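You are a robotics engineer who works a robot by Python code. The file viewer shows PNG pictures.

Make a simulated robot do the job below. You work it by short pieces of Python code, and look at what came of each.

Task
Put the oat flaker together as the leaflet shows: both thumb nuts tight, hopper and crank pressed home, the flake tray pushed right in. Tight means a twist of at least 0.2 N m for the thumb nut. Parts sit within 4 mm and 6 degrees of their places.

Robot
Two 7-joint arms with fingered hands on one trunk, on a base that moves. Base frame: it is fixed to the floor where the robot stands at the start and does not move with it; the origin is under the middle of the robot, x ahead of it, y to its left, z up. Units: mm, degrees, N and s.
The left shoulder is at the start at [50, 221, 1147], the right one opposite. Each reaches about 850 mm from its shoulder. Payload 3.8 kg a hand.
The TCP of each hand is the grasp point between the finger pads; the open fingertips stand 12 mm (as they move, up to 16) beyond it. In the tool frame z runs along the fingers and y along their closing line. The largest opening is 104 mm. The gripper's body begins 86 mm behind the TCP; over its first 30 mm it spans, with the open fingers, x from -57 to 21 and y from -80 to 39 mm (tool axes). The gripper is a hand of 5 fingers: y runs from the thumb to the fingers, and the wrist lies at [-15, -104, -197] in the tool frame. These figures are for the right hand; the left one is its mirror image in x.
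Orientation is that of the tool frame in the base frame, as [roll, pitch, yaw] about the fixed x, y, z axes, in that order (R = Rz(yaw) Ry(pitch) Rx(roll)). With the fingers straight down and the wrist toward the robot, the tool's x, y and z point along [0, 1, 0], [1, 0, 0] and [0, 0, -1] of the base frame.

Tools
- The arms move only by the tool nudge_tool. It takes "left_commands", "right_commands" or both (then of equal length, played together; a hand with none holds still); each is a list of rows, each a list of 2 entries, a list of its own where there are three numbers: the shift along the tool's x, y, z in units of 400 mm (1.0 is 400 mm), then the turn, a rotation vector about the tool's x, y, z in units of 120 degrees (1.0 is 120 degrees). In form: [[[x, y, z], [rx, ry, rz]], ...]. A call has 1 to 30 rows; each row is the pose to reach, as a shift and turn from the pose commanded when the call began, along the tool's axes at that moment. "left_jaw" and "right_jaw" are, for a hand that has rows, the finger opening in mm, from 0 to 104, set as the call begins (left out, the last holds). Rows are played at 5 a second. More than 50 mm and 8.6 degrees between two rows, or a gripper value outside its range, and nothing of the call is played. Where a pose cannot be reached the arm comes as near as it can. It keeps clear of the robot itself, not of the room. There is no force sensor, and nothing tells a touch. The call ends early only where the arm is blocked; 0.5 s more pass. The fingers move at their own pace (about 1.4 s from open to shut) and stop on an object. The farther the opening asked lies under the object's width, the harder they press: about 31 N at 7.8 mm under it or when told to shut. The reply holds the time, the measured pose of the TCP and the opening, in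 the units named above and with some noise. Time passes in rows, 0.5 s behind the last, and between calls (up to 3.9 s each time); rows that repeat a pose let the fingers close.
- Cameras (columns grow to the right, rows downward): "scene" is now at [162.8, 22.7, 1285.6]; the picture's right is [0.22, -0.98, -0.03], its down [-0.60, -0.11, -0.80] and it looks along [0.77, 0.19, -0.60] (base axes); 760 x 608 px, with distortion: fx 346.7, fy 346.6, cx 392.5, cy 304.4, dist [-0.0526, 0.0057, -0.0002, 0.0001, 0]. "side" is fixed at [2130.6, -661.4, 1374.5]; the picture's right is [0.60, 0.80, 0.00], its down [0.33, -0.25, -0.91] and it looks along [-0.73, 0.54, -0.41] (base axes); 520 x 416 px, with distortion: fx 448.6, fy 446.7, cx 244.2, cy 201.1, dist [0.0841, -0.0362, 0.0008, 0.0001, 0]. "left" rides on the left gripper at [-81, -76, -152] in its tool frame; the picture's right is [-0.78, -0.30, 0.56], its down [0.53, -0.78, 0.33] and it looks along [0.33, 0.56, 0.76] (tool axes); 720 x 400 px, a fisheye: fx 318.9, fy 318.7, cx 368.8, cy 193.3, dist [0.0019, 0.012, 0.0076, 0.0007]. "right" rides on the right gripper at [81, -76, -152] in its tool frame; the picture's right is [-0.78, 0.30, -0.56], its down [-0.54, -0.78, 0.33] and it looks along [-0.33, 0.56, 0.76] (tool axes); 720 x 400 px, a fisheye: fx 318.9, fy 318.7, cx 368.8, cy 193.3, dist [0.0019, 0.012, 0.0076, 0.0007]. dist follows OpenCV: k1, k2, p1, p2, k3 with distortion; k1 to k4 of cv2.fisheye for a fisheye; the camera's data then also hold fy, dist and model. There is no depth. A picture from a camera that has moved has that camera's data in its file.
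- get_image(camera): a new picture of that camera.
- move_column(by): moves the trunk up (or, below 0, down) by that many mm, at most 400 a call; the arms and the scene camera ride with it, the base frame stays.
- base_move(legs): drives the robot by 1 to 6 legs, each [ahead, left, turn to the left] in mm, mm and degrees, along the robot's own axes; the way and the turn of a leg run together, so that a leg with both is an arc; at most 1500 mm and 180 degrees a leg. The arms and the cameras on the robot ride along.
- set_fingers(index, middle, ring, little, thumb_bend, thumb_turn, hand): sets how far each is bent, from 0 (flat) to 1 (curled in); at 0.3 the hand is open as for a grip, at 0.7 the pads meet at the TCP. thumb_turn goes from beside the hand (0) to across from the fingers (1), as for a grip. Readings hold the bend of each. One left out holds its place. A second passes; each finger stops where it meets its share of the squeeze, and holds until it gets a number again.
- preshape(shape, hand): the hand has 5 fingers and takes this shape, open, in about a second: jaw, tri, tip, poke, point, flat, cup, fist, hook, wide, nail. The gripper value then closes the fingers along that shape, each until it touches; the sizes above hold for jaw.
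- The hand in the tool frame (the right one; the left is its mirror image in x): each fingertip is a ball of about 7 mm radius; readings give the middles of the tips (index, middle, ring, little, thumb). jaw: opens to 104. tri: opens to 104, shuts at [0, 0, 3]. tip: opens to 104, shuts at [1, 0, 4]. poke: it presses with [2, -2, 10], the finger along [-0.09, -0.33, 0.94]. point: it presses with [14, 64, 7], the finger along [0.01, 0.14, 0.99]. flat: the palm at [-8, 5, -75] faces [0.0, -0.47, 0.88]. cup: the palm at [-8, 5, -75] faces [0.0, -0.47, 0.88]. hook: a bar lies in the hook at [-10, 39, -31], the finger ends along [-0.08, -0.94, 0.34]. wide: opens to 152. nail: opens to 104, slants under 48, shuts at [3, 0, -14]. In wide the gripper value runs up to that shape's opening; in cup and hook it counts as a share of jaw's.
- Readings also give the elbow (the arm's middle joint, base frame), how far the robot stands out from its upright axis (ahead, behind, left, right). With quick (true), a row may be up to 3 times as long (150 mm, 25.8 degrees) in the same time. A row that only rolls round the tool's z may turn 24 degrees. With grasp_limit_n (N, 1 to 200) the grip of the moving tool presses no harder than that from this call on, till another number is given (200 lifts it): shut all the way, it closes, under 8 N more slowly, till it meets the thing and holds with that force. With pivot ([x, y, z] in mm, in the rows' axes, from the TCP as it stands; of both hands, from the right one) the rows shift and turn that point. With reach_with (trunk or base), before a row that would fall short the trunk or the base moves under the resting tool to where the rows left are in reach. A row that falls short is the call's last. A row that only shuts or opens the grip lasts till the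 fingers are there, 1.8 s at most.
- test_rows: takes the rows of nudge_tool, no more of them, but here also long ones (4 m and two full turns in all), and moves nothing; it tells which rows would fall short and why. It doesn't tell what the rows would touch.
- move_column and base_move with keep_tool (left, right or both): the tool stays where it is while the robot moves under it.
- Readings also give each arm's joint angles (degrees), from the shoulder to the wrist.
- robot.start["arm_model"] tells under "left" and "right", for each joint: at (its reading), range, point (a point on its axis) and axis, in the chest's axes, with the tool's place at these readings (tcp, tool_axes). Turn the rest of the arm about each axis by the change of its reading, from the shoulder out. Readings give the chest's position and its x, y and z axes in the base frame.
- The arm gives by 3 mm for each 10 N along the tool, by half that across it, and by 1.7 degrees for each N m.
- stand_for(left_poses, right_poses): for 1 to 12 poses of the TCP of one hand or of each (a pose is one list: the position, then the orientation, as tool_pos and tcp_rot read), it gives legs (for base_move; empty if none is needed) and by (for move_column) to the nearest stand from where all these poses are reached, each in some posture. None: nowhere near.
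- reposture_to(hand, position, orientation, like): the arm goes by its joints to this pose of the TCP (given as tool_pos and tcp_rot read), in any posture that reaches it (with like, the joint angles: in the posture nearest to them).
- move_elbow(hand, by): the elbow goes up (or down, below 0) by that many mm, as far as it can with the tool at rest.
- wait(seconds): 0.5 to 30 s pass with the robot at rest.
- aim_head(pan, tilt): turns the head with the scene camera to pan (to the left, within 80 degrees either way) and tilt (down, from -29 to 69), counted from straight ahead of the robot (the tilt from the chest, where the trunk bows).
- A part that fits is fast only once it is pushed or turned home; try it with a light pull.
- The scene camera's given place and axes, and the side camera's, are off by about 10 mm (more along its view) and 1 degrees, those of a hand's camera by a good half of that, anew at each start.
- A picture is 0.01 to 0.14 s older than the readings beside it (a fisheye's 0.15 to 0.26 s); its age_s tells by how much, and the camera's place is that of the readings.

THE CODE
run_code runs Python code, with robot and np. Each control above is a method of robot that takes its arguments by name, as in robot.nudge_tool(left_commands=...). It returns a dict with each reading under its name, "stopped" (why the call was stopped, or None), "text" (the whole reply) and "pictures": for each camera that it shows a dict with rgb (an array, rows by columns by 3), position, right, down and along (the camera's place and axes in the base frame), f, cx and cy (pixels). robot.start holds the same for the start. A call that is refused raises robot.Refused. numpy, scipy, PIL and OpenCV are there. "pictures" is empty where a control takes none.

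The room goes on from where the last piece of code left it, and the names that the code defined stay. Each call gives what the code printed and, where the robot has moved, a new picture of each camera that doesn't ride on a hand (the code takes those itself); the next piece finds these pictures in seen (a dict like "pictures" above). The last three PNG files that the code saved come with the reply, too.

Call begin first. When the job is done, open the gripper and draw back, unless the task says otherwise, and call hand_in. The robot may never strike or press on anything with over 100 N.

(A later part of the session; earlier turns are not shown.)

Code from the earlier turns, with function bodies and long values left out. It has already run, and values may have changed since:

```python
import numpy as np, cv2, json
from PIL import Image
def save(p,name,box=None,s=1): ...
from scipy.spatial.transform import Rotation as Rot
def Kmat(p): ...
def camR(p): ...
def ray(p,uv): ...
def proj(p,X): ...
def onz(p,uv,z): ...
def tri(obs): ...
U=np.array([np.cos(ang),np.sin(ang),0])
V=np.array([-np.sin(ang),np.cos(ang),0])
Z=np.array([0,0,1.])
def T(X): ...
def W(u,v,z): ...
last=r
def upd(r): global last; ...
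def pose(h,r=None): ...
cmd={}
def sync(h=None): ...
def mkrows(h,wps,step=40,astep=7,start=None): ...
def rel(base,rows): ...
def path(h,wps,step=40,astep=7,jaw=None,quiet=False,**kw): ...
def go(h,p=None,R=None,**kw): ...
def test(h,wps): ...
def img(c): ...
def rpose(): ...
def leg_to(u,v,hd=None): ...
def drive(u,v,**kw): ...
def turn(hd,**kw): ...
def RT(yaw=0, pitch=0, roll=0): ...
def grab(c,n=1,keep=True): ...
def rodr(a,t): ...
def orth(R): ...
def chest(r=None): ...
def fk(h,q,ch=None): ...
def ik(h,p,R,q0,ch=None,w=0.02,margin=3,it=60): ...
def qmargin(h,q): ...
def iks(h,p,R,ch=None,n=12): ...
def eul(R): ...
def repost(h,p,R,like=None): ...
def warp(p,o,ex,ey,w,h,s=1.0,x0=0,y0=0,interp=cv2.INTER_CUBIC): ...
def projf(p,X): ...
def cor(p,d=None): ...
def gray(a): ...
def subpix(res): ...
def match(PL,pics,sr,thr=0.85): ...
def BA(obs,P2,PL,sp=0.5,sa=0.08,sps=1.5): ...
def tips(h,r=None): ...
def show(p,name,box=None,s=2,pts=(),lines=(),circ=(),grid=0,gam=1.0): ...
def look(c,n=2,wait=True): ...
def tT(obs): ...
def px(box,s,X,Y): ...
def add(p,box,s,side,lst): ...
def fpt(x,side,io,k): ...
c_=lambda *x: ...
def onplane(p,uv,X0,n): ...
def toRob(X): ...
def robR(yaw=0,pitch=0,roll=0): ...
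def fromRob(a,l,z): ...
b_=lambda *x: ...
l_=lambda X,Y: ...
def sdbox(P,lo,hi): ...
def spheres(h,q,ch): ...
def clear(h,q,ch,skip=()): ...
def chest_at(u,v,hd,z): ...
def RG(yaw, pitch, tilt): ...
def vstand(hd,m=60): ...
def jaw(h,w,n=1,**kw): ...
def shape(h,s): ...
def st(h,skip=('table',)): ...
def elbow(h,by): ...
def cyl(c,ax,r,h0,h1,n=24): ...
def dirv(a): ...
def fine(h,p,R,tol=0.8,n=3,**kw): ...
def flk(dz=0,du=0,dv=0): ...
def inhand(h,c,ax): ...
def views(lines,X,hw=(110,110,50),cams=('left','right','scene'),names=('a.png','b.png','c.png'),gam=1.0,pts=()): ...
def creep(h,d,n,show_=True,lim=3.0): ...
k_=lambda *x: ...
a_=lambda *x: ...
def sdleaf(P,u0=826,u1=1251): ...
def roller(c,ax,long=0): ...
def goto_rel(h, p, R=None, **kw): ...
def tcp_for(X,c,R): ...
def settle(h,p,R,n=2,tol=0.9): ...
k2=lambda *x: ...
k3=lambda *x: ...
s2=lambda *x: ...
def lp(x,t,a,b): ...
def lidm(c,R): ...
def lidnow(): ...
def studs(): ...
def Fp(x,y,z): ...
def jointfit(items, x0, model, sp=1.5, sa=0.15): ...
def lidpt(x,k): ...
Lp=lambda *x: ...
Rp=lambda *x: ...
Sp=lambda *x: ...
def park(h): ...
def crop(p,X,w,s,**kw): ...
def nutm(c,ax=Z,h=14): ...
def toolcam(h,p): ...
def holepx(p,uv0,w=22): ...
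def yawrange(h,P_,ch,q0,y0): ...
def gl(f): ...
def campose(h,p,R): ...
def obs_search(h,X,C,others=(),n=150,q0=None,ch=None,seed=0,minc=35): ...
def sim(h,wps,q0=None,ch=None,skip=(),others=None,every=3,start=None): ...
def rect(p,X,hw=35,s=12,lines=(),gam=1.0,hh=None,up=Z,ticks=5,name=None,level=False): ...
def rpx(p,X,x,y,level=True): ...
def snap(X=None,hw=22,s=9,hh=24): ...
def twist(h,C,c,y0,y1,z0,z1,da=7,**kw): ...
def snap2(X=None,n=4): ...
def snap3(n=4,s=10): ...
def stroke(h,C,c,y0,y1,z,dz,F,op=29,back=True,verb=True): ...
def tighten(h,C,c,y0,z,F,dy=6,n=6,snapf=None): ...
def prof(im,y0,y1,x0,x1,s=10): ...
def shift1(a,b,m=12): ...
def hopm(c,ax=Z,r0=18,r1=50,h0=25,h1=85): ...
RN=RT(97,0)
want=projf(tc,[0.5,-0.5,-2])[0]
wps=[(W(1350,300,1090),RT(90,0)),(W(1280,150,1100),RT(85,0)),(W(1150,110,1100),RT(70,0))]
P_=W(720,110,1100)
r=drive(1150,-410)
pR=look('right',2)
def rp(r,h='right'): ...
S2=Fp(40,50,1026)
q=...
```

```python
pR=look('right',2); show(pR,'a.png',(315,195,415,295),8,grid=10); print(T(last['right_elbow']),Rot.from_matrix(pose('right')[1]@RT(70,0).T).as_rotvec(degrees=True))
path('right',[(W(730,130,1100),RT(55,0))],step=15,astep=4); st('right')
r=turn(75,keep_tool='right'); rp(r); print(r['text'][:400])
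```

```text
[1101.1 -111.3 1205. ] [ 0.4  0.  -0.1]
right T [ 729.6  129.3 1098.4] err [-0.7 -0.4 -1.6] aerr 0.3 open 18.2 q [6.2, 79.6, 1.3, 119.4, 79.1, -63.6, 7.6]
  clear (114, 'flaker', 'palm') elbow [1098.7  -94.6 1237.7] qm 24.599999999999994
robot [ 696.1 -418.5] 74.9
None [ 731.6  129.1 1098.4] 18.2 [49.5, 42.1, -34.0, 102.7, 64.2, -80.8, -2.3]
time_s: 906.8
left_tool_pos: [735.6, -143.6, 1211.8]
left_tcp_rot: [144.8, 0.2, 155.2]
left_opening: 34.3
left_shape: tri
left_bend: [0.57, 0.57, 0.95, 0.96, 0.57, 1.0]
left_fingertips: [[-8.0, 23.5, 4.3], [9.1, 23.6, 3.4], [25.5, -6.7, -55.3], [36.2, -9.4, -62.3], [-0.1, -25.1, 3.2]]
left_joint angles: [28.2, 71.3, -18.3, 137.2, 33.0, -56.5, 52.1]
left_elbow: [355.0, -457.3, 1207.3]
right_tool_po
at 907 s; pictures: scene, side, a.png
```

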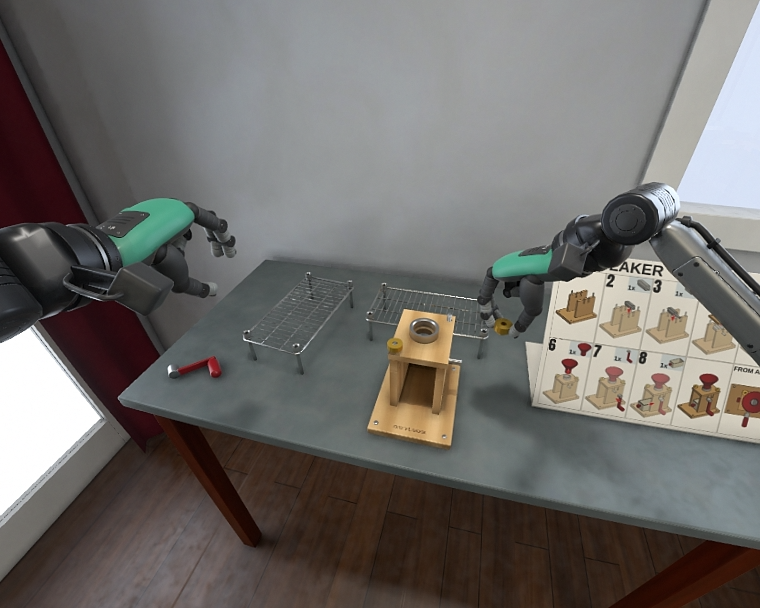

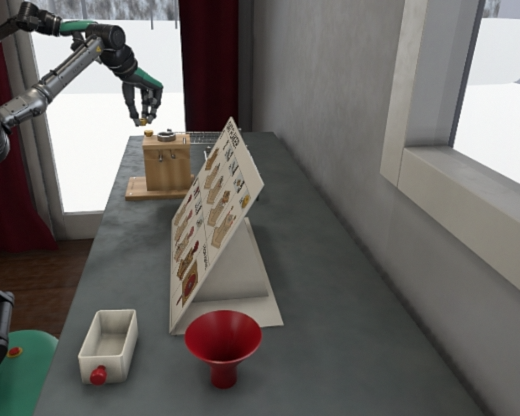

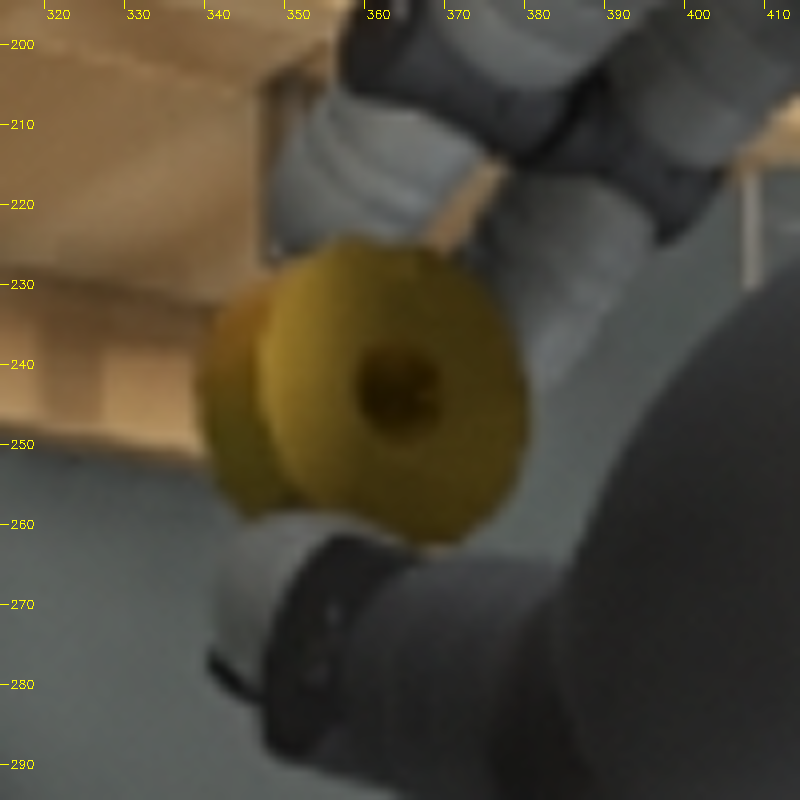

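```python
rp(drive(600,-340,keep_tool='right')); rp(turn(61.1,keep_tool='right')); rp(drive(540,-265,keep_tool='right'))
r=upd(robot.move_column(by=35,keep_tool='right')); sync(); rp(r); print(chest()[0])
oth=[]; q=np.array(last['right_joint angles'])
for y in (50,80,100,80,50,20,-10):
    q,er=ik('right',S2,RT(y,0),q,chest()); oth+=spheres('right',q,chest())
for C in (W(490,250,1048),W(500,290,1048),W(600,65,1050)):
    res=obs_search('left',S2,C,oth,200,seed=1); print(T(C))
    for a in res[:5]: print(round(a[0]),round(a[1]),a[2],a[3],T(a[4]),'z',np.array([a[5][:,2]@U,a[5][:,2]@V,a[5][2,2]]),a[6].round(),a[7])
    globals()['res%d'%round(T(C)[1])]=res
print(last['left_joint angles'])
```

```text
robot [ 602.4 -336.2] 75.0
None [ 728.   128.4 1097.7] 18.2 [25.2, 67.4, -14.9, 123.4, 78.9, -72.7, -2.1]
robot [ 600.3 -340.1] 61.2
None [ 727.1  131.  1097.3] 18.2 [46.3, 43.7, -33.6, 111.3, 71.2, -82.1, -8.6]
robot [ 541.3 -261. ] 61.3
None [ 727.   130.7 1097.3] 18.2 [28.3, 63.2, -18.6, 127.2, 82.3, -75.8, -9.4]
None [ 727.   129.5 1097.8] 18.2 [22.9, 63.0, -20.6, 125.9, 78.9, -71.0, -11.9]
[ 735.2 -485.  1326.7]
[ 490.  250. 1048.]
36 134 (42, 'flaker', 'cam') 36 [ 644.8  336.5 1146.9] z [ 0.9  0.4 -0.1] [ 61.   3. -59.  29. -13.  73.  25.] [ 44.9 -13. ]
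34 122 (42, 'flaker', 'cam') 34 [ 642.   347.8 1140.4] z [ 0.8  0.6 -0.2] [ 59.   9. -62.  42. -12.  60.  20.] [ 41.7 -21.4]
29 142 (42, 'flaker', 'cam') 29 [ 647.6  278.3 1172.7] z [0.9 0.3 0. ] [ 59.   8. -60.  41. -15.  80.  14.] [44.6 -7. ]
26 141 (42, 'flaker', 'cam') 26 [ 649.8  286.3 1167.7] z [ 0.9  0.3 -0. ] [ 60.   7. -60.  39. -15.  79.  16.] [43.8 -7.1]
17 124 (28, 'flaker', 'palm') 17 [ 645.6  144.  1123.8] z [0.9 0.1 0.5] [ 45.  29. -64.  85. -37.  62. -55.] [ 28.1 -17.7]
[ 500.  290. 1048.]
20 100 (20, 'flaker', 'palm') 61 [ 570.3  106.6 1099.3] z [ 0.8 -0.5  0.5] [  49.   18.  -58.   60.  132. -107.  110.] [ 43.7 -16.4]
8 69 (8, 'flaker', 'palm') 80 [575.  109.1 994.4] z [ 0.8 -0.6  0.1] [  35.   11.  -35.   67.   84. -107.   99.] [43.7  4.8]
17 146 (19, 'flaker', 'palm') 17 [ 646.   154.8 1088.1] z [ 1.  -0.1  0.1] [ 57.  19. -67.  66. -47.  84. -35.] [25.3  0.1]
7 87 (7, 'flaker', 'palm') 42 [ 606.2  124.1 1097.1] z [ 0.9 -0.3  0.4] [  37.    9.  -33.   66.  109. -107.  128.] [ 34.8 -10.6]
4 73 (4, 'flaker', 'palm') 80 [575.4 120.1 966.4] z [ 0.8 -0.6  0. ] [  32.    6.  -26.   64.   71. -105.   79.] [43.1  2. ]
[ 600.   65. 1050.]
26 102 (26, 'flaker', 'cam') 52 [ 483.7  231.2 1043.9] z [-0.2  0.8 -0.5] [ 12.  21. -55. 108. -70. -66.  79.] [ 43.7 -16.4]
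26 104 (26, 'flaker', 'cam') 81 [ 491.7  233.3 1016.2] z [-0.   0.8 -0.6] [ 11.  20. -55. 103. -72. -65.  98.] [ 43.2 -10.5]
23 86 (26, 'flaker', 'cam') 23 [ 524.5  253.3 1057.7] z [-0.2  0.8 -0.6] [ 20.  22. -57. 109. -54. -56.  53.] [ 28.1 -17.2]
23 92 (23, 'flaker', 'cam') 45 [ 752.3  199.2 1047.2] z [0.4 0.8 0.5] [  4. -15. -50.  79. 103.  30.  66.] [ 19.7 -16.1]
23 93 (23, 'flaker', 'cam') 38 [ 768.   178.9 1050.8] z [0.4 0.8 0.4] [ -0. -15. -49.  86. 125.  24.  50.] [ 30.  -16.1]
[21.3, 59.6, -10.0, 136.4, 32.3, -61.8, 41.5]
at 917 s; pictures: scene, side
```

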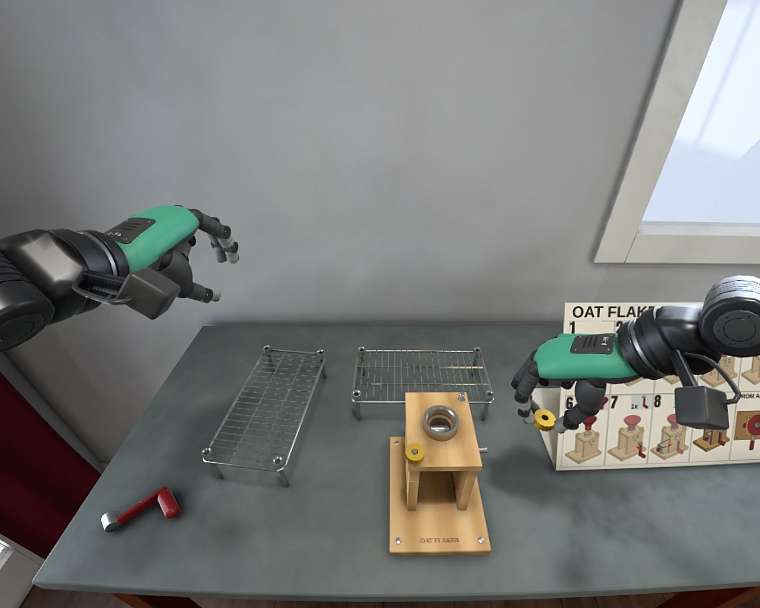

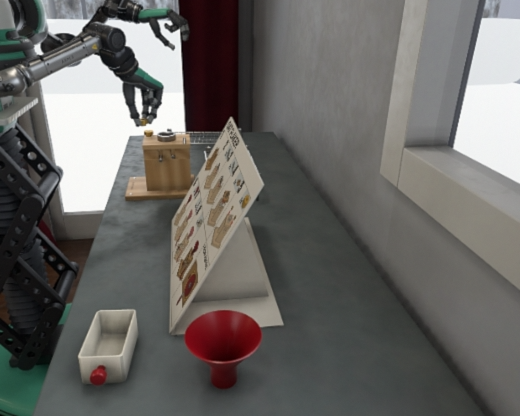

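```python
_sph=spheres
def spheres(h,q,ch,fing=True):
    out=_sph(h,q,ch)
    if FING.get(h):
        p,R,_,_=fk(h,q,ch); sx=1 if h=='right' else -1
        for x,y,z,r in [(0,30,-5,20),(0,45,-35,22),(0,-30,-5,14),(0,-40,-40,18),(-35,0,-55,22)]: out.append((p+R@np.array([sx*x,y,z]),r,'finger'))
    return out
FING={'left':True,'right':False}
rg=np.random.default_rng(5); allr=[]
for k in range(40):
    C=W(rg.uniform(400,500),rg.uniform(225,330),rg.uniform(1040,1085)) if k%2 else W(rg.uniform(650,700),rg.uniform(0,60),rg.uniform(1040,1075))
    for a in obs_search('left',S2,C,oth,25,seed=k): allr.append(a+(C,))
allr.sort(key=lambda a:-min(a[0],55)+0.12*a[1]+0.1*np.linalg.norm(a[8]-S2))
for a in allr[:10]: print(round(a[0]),round(a[1]),a[2],a[3],T(a[4]).round(),'z',np.array([a[5][:,2]@U,a[5][:,2]@V,a[5][2,2]]),a[6].round(),a[7],'C',T(a[8]).round())
```

```text
77 107 (90, 'rack2', 'cam') 77 [ 568.  374. 1110.] z [ 0.7  0.6 -0.4] [ 55.  21. -61.  54.  -9.  45.  36.] [ 44.2 -19.4] C [ 440.  225. 1059.]
72 111 (72, 'rack2', 'cam') 79 [ 542.  367. 1098.] z [ 0.7  0.6 -0.4] [ 56.  24. -64.  54.  -9.  49.  35.] [ 36.9 -21.8] C [ 406.  225. 1049.]
58 116 (71, 'rack2', 'cam') 58 [ 555.  338. 1127.] z [ 0.8  0.6 -0.2] [ 54.  26. -61.  59. -12.  54.  26.] [ 35.1 -17.9] C [ 406.  225. 1049.]
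51 118 (64, 'rack1', 'finger') 51 [ 593.  358. 1044.] z [ 0.7  0.3 -0.6] [ 63.  10. -76.  31.  -9.  56.  58.] [ 31.5 -13.4] C [ 440.  225. 1059.]
37 103 (45, 'flaker', 'finger') 37 [ 533.  133. 1095.] z [ 0.9 -0.4 -0. ] [  62.   26.  -69.   64.  132. -107.  144.] [42.1 12.3] C [ 424.  303. 1070.]
37 112 (41, 'flaker', 'finger') 37 [ 514.  144. 1103.] z [ 0.7 -0.4  0.6] [  53.   24.  -65.   53.  145. -107.   98.] [ 36.  -18.6] C [ 427.  317. 1043.]
33 86 (33, 'flaker', 'finger') 87 [ 511.  133. 1041.] z [ 0.8 -0.5  0.2] [  50.   24.  -57.   58.  118. -107.  102.] [42.1  1.3] C [ 427.  317. 1043.]
34 108 (34, 'rack1', 'finger') 127 [ 521.  389. 1014.] z [ 0.7  0.4 -0.6] [ 57.  17. -67.  35.  -9.  46.  66.] [ 44.3 -19.6] C [ 406.  225. 1049.]
33 126 (88, 'rack2', 'cam') 33 [ 600.  315. 1147.] z [ 0.9  0.4 -0.2] [ 56.  18. -60.  52. -13.  64.  31.] [40.5 -5.2] C [ 440.  225. 1059.]
32 103 (35, 'flaker', 'finger') 32 [ 548.  110. 1097.] z [ 1.  -0.2  0.2] [  32.   20.  -30.   84.  107. -106.  144.] [42.7 -0.6] C [ 419.  266. 1076.]
at 917 s; pictures: none, as the robot has not moved
```

```python
pO2,RO2,qO2=allr[0][4].copy(),allr[0][5].copy(),allr[0][6].copy()
pUp=pO2+Z*120-U*70-V*30
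qUp,er=ik('left',pUp,RO2,qO2,chest()); print(qUp.round(),er)
q0=np.array(last['left_joint angles']); rs=spheres('right',np.array(last['right_joint angles']),chest())
for t in np.linspace(0,1,7):
    q=q0+(qUp-q0)*t; print(T(fk('left',q,chest())[0]).round(),clear('left',q,chest()))
repost('left',pUp,RO2,like=qUp); st('left',())
go('left',pO2,RO2,step=25); st('left',())
path('right',[(W(680,190,1090),RT(75,0)),(W(649,229.5,1055),RT(90,0))],step=12,astep=4); st('right',('flaker','table'))
pL=look('left',4); pR=look('right',3,False)
show(pL,'a.png',None,2,lines=studs()); show(pR,'b.png',(300,205,400,295),10,grid=10,lines=studs())
X0=S2+Z*8; rect(pL,X0,35,14,name='c.png',level=True,lines=[[S2-Z*25,S2+Z*40]]); print([ (round(v@U,2),round(v@V,2),round(v[2],2)) for v in rect.ax],T(pL['position']))
```

```text
[ 61.  42. -62.  80.  -8.  36.  51.] 0.008779493440331528
[ 327.  227. 1248.] (275, 'rack2', 'finger')
[ 343.  282. 1268.] (290, 'rack2', 'finger')
[ 366.  324. 1283.] (269, 'wall', 'finger')
[ 396.  350. 1289.] (248, 'wall', 'finger')
[ 433.  362. 1283.] (242, 'wall', 'finger')
[ 470.  359. 1264.] (221, 'flaker', 'cam')
[ 498.  344. 1230.] (202, 'rack2', 'cam')
left T [ 499.   344.9 1229.6] q [60.6, 41.7, -61.5, 79.9, -8.4, 36.2, 51.3] elbow [ 146.5  -38.4 1218.6]
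  clear (203, 'rack2', 'cam') elbow [ 146.5  -38.4 1218.6] qm 64.1
left T [ 567.9  375.2 1111. ] err [0.4 1.  0.7] aerr 0.2 open 34.5 q [54.8, 21.0, -60.8, 54.3, -9.8, 44.4, 37.1]
  clear (92, 'rack2', 'cam') elbow [ 235.7  -11.7 1168.9] qm 44.0
right T [ 648.   230.  1054.2] err [-0.6  0.9 -0.8] aerr 0.3 open 18.2 q [49.2, 32.1, -39.9, 84.9, 82.8, -86.3, -54.6]
  clear (113, 'leaf', 'wrist') elbow [ 900.1  -37.6 1171.6] qm 28.700000000000003
[(np.float64(0.01), np.float64(-1.0), np.float64(0.0)), (np.float64(0.0), np.float64(0.0), np.float64(1.0)), (np.float64(1.0), np.float64(0.01), np.float64(0.0))] [ 440.9  226.7 1059.9]
at 925 s; pictures: scene, side, a.png, b.png, c.png
```

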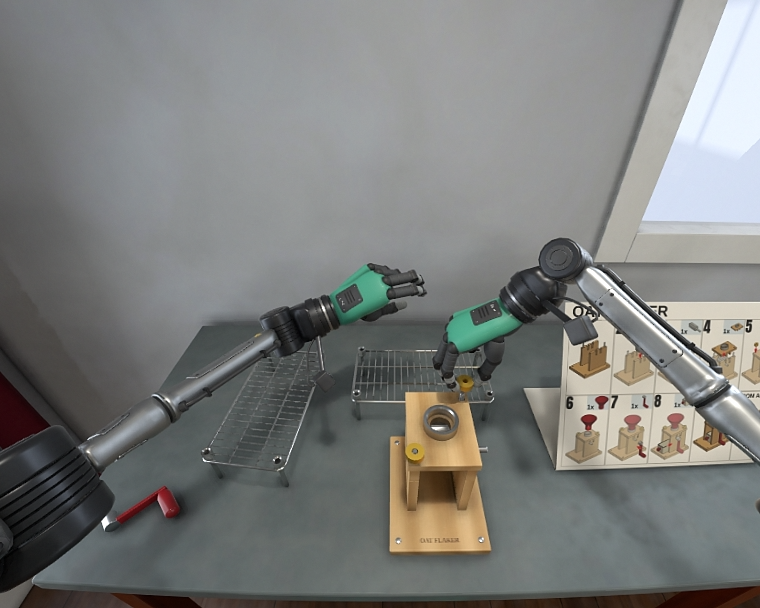

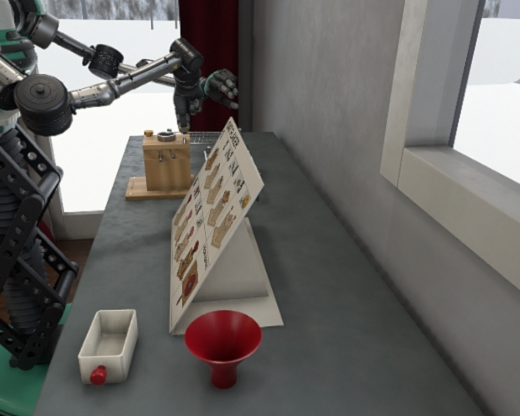

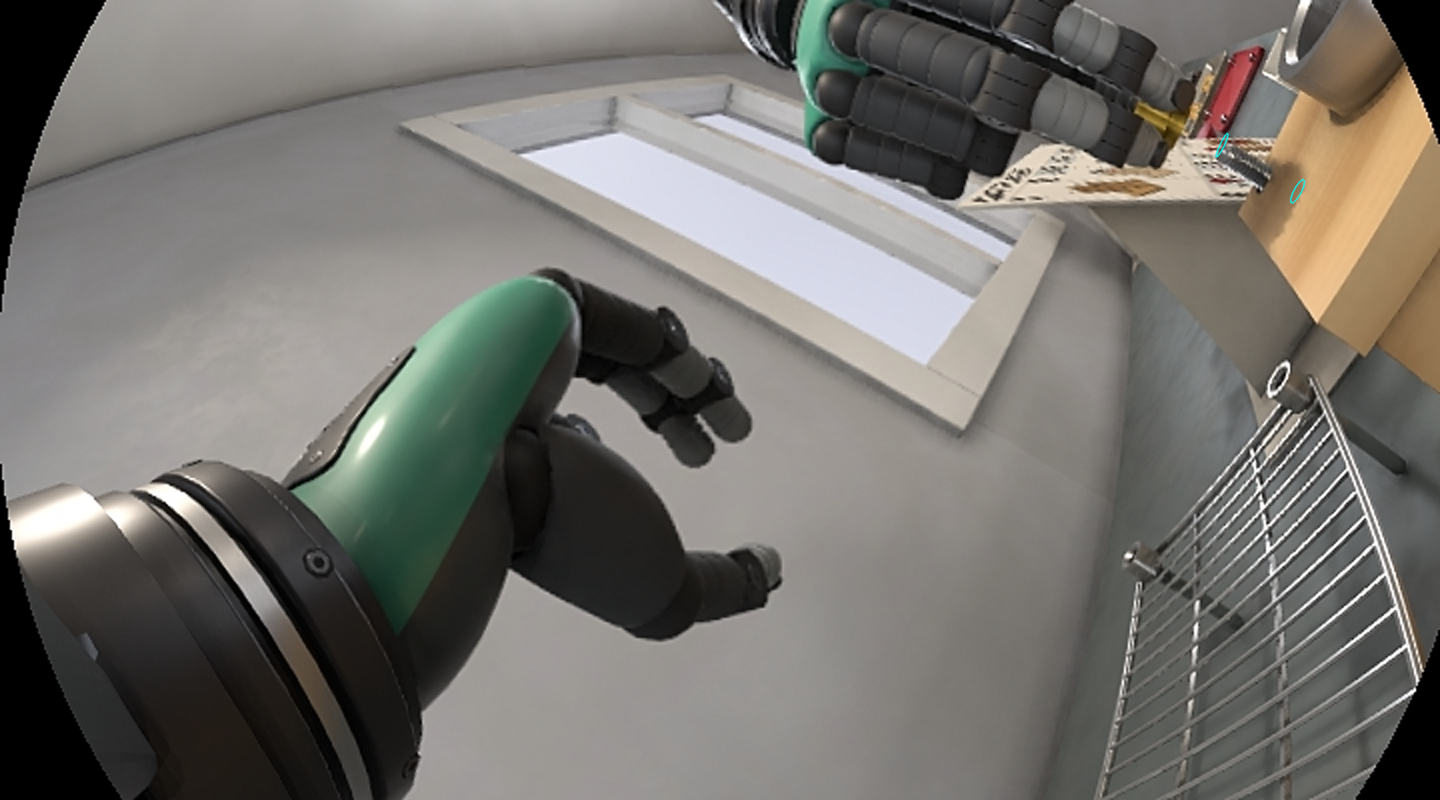

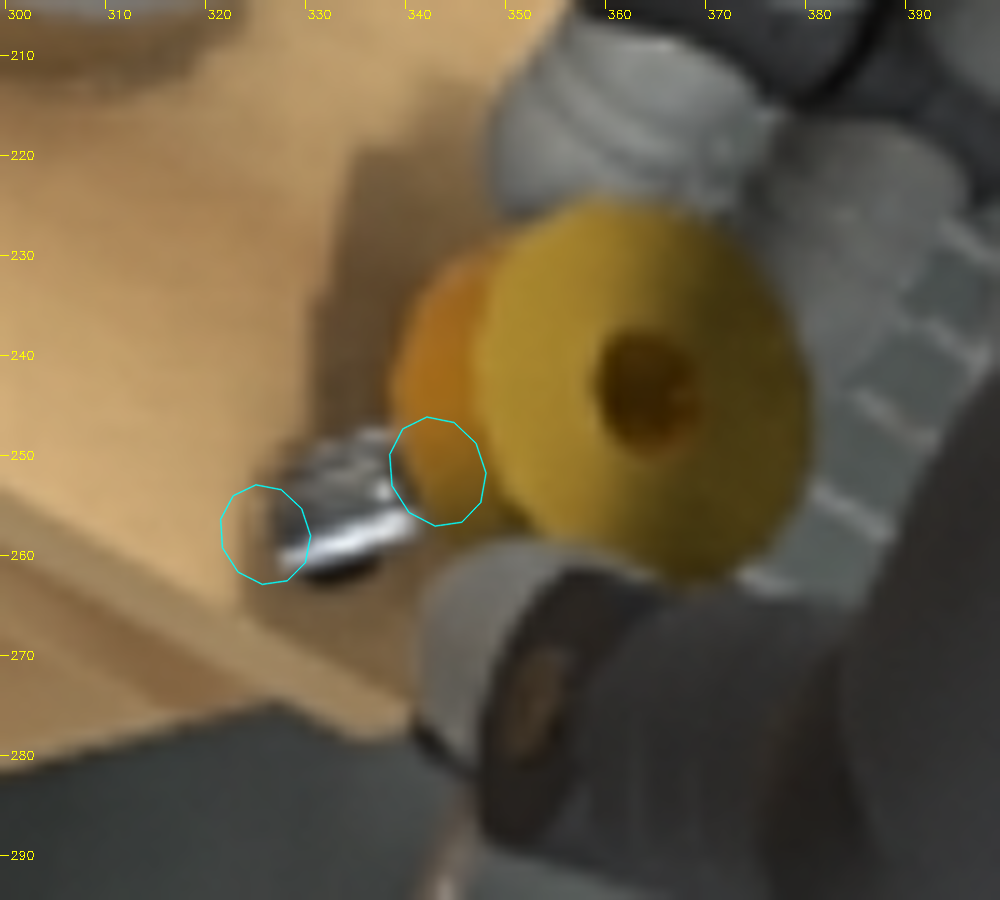

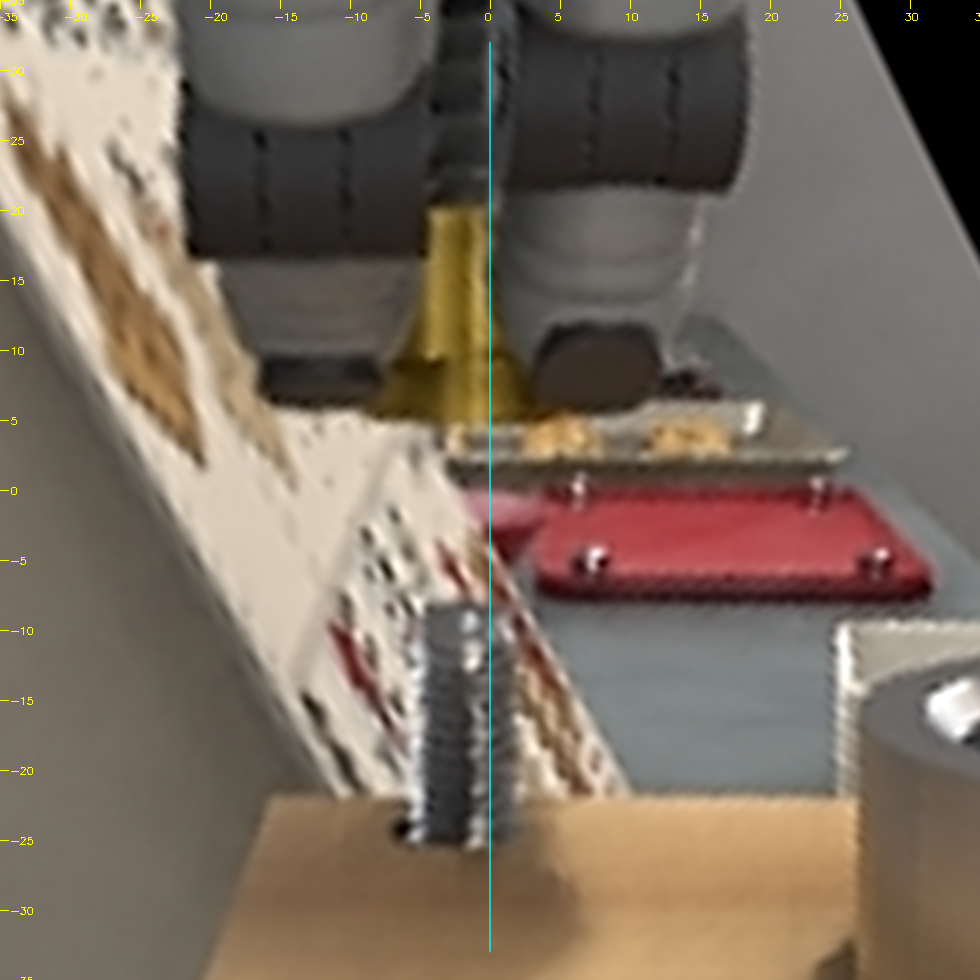

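```python
path('right',[(W(649,229.5,1055),RT(5,0))],step=12,astep=5)
go('right',W(649,229.5,1050),None,step=5); st('right',('flaker','table'))
pL=look('left',4); pR=look('right',4,False)
show(pR,'b.png',(300,205,400,295),10,grid=10)
X0=S2+Z*8; rect(pL,X0,35,14,name='a.png',level=True,lines=[[S2-Z*25,S2+Z*40]]);
```

```text
right T [ 648.8  230.8 1055.4] err [0.4 1.2 0.4] aerr 0.1 open 18.2 q [36.9, 32.1, -40.6, 113.1, 25.3, -88.1, 41.8]
right T [ 647.4  229.9 1050.4] err [-1.2  1.1  0.4] aerr 0.2 open 18.2 q [36.3, 32.2, -41.0, 112.9, 24.8, -87.4, 41.8]
  clear (136, 'rack1', 'palm') elbow [ 899.4  -78.2 1130.4] qm 27.599999999999994
at 930 s; pictures: scene, side, b.png, a.png
```

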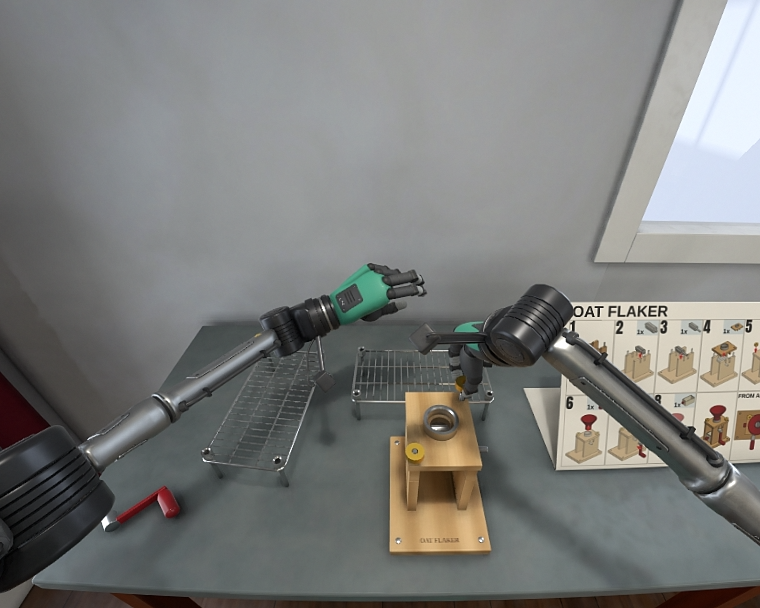

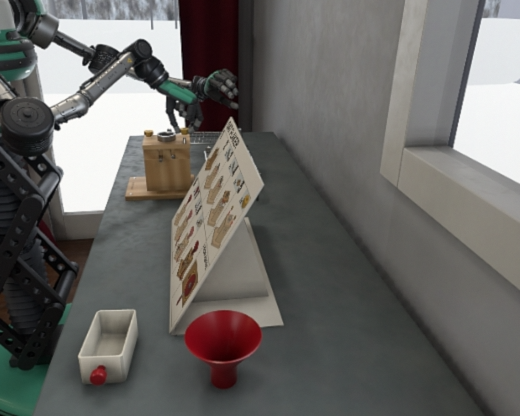

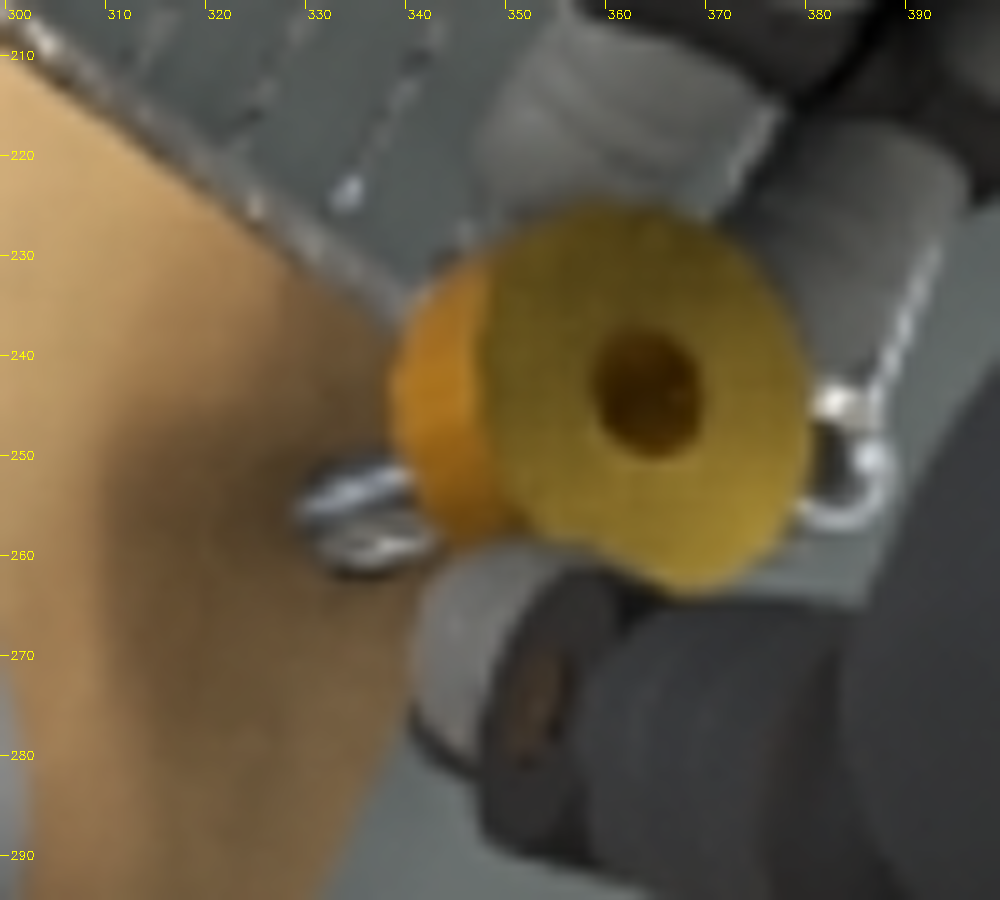

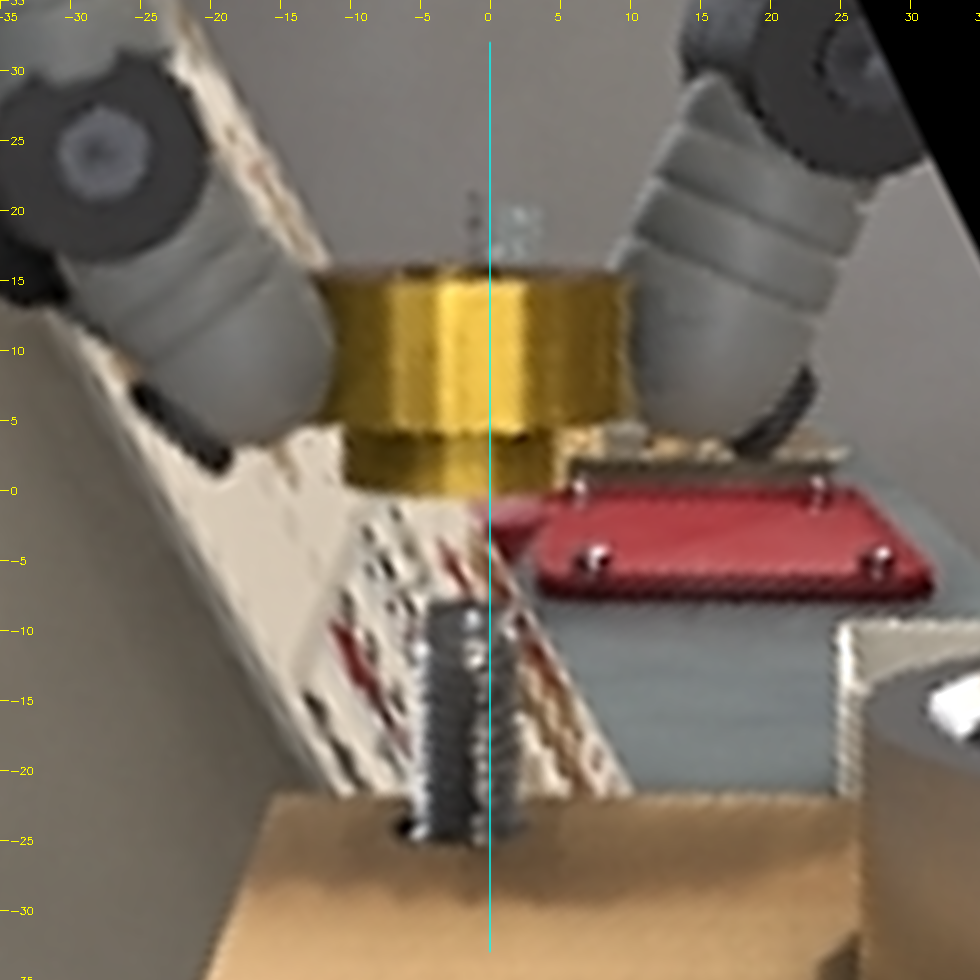

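```python
a=onz(pR,(364.4,244.0),1011.2+39.8); b=onz(pR,(335.3,256.2),1011.2); print(T(a),T(b),T(pose('right')[0]))
d=b-a; du=d@U+0.0; print(d@U,d@V)
go('right',cmd['right'][0]+du*U-1.2*V,None,step=2,quiet=True)
go('right',cmd['right'][0]-5.5*Z,None,step=2)
pL=look('left',4); pR=look('right',4,False)
show(pR,'b.png',(300,205,400,295),10,grid=10)
rect(pL,X0,35,14,name='a.png',level=True,lines=[[S2-Z*25,S2+Z*40]]);
```

```text
[ 648.4  231.2 1051. ] [ 649.4  230.8 1011.2] [ 647.4  229.9 1050.5]
0.9736262473297119 -0.32461011005800117
right T [ 650.3  229.5 1044.8] err [0.8 0.9 0.3] aerr 0.2 open 18.2 q [35.5, 32.6, -40.9, 112.9, 24.7, -86.6, 41.8]
at 932 s; pictures: scene, side, b.png, a.png
```

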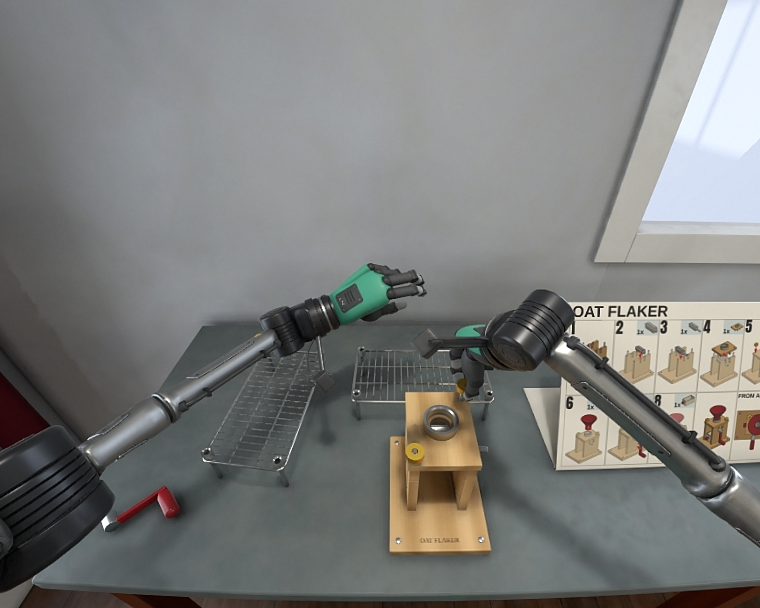

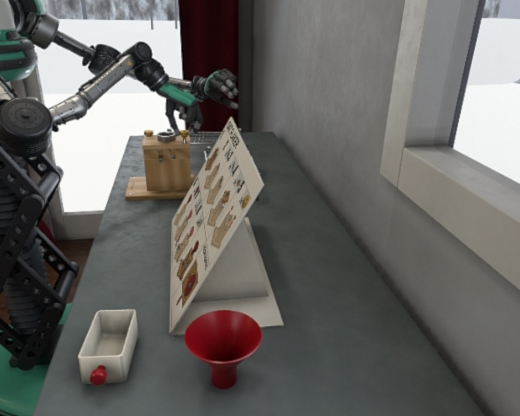

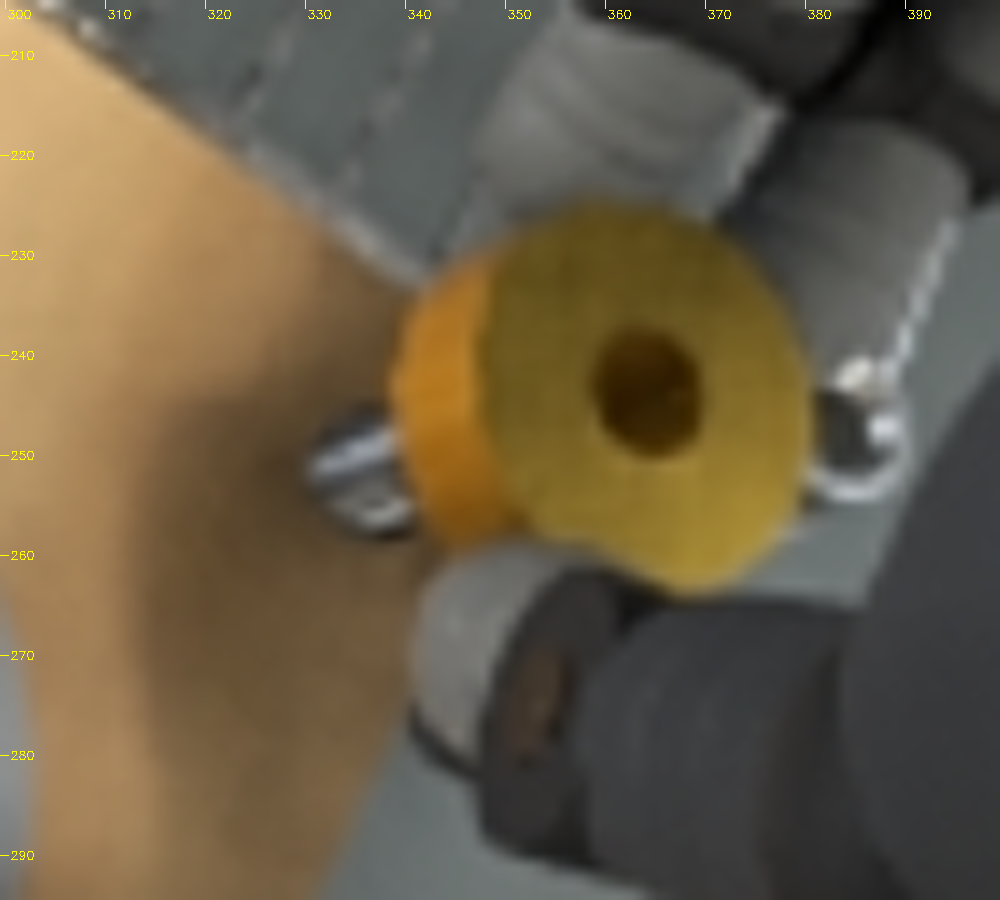

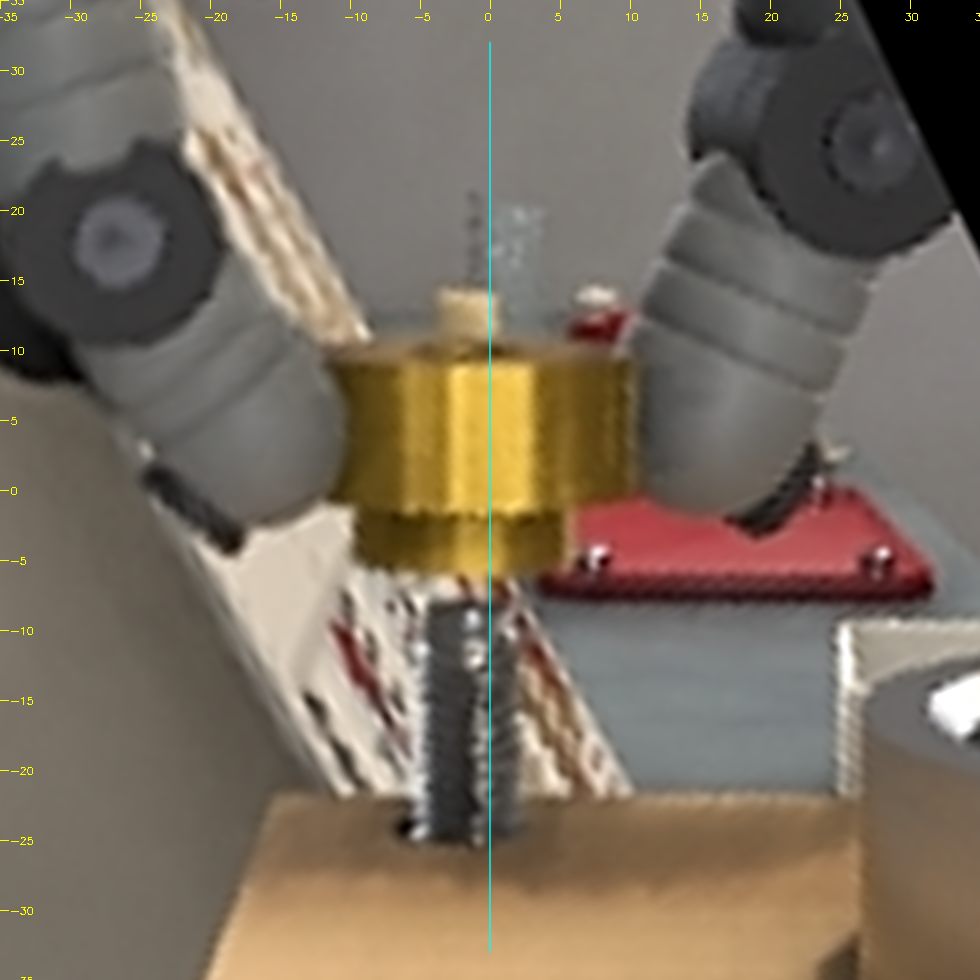

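```python
a=onz(pR,(364.4,244.0),1011.2+34.0); b=onz(pR,(336.6,252.0),1011.2); d=b-a; print(d@U,d@V)
pLf=pL
def snapL(n=3,s=9,dz=0):
    p=dict(pLf); p['rgb']=look('left',n)['rgb']; return rect(p,S2+1.6*V+Z*dz,20,s,hh=20,level=True)
go('right',cmd['right'][0]+np.clip(d@U,-1,1)*0.6*U,None,step=2,quiet=True)
ims=[]
for i in range(4):
    go('right',cmd['right'][0]-1.6*Z,None,step=1); ims.append(snapL())
Image.fromarray(np.hstack(ims)).save('a.png')
pR=look('right',3,False); show(pR,'b.png',(315,205,400,285),8,grid=10); print(T(cmd['right'][0]))
```

```text
-1.6583917178631804 0.3843858800759901
right T [ 649.5  229.  1041. ] err [ 0.5  0.6 -1.9] aerr 0.2 open 18.2 q [35.3, 32.6, -41.1, 112.9, 24.4, -86.3, 41.9]
right T [ 648.6  229.3 1041.1] err [-0.1  1.3 -0.2] aerr 0.2 open 18.2 q [35.2, 32.5, -41.2, 112.7, 24.2, -86.0, 41.9]
right T [ 649.1  227.5 1039.6] err [-0.6 -0.5 -0.1] aerr 0.2 open 18.2 q [35.1, 32.5, -41.3, 112.8, 24.1, -86.1, 42.0]
right T [ 649.4  228.2 1038.5] err [-0.  -0.1  0.4] aerr 0.2 open 18.2 q [35.0, 32.5, -41.3, 112.7, 23.9, -85.8, 42.0]
[ 649.4  228.3 1038.1]
at 937 s; pictures: scene, side, a.png, b.png
```

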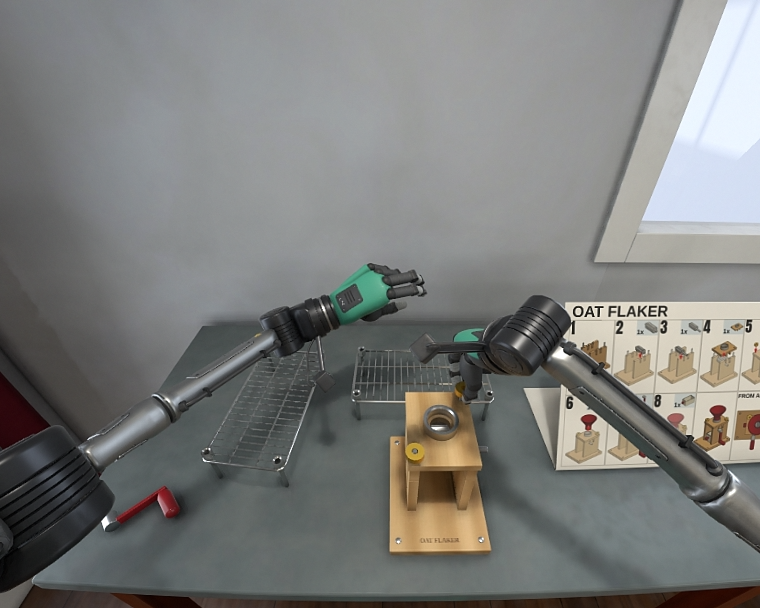

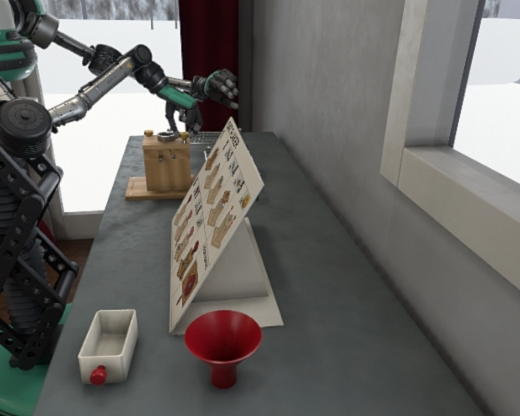

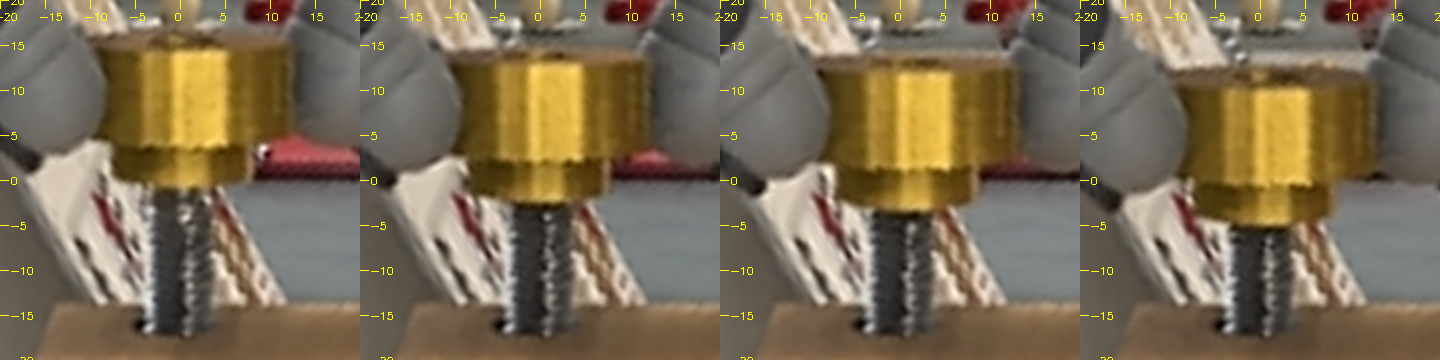

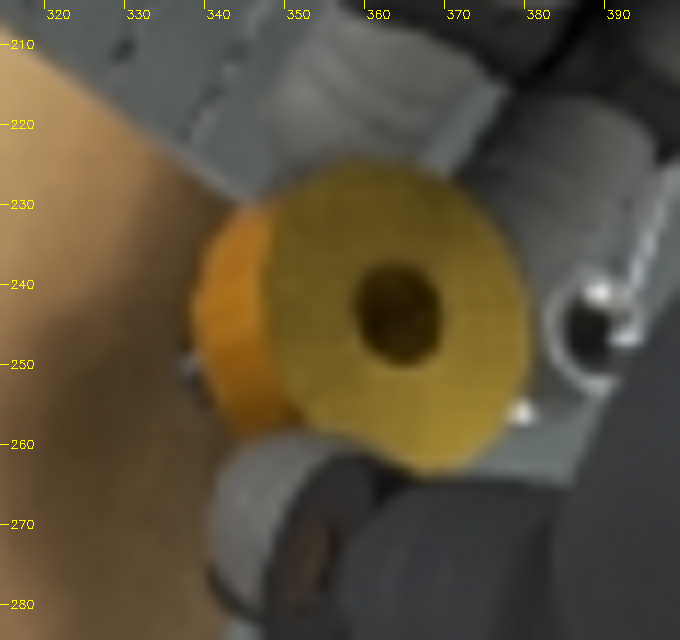

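```python
ims=[]
for dz in (2.5,2.5,2,1.6):
    go('right',cmd['right'][0]-dz*Z,None,step=1); ims.append(snapL(dz=-5))
Image.fromarray(np.hstack(ims)).save('a.png')
pR=look('right',3,False); show(pR,'b.png',(315,205,400,285),8,grid=10); print(T(cmd['right'][0]))
tc=toolcam('right',pR); d_=ray(tc,(364.4,244))
for z in (-0.5,-1.5,-2.5): print(tc['position']+d_*(z-tc['position'][2])/d_[2])
```

```text
right T [ 649.8  229.2 1035.1] err [ 0.8  0.6 -0.5] aerr 0.2 open 18.2 q [34.8, 32.5, -41.4, 112.5, 23.8, -85.5, 42.0]
right T [ 649.   227.8 1033. ] err [-0.5 -0.2 -0.1] aerr 0.2 open 18.2 q [34.5, 32.6, -41.5, 112.4, 23.6, -85.2, 42.1]
right T [ 648.8  229.7 1031.8] err [0.2 1.5 0.7] aerr 0.2 open 18.2 q [34.4, 32.6, -41.6, 112.2, 23.5, -85.0, 42.1]
right T [ 647.3  228.7 1030.4] err [-1.6  1.4  0.9] aerr 0.2 open 18.6 q [34.2, 32.6, -41.7, 112.3, 23.3, -84.7, 42.1]
[ 649.4  228.3 1029.5]
[-0.6  0.4 -0.5]
[-0.  -0.1 -1.5]
[ 0.5 -0.7 -2.5]
at 942 s; pictures: scene, side, a.png, b.png
```

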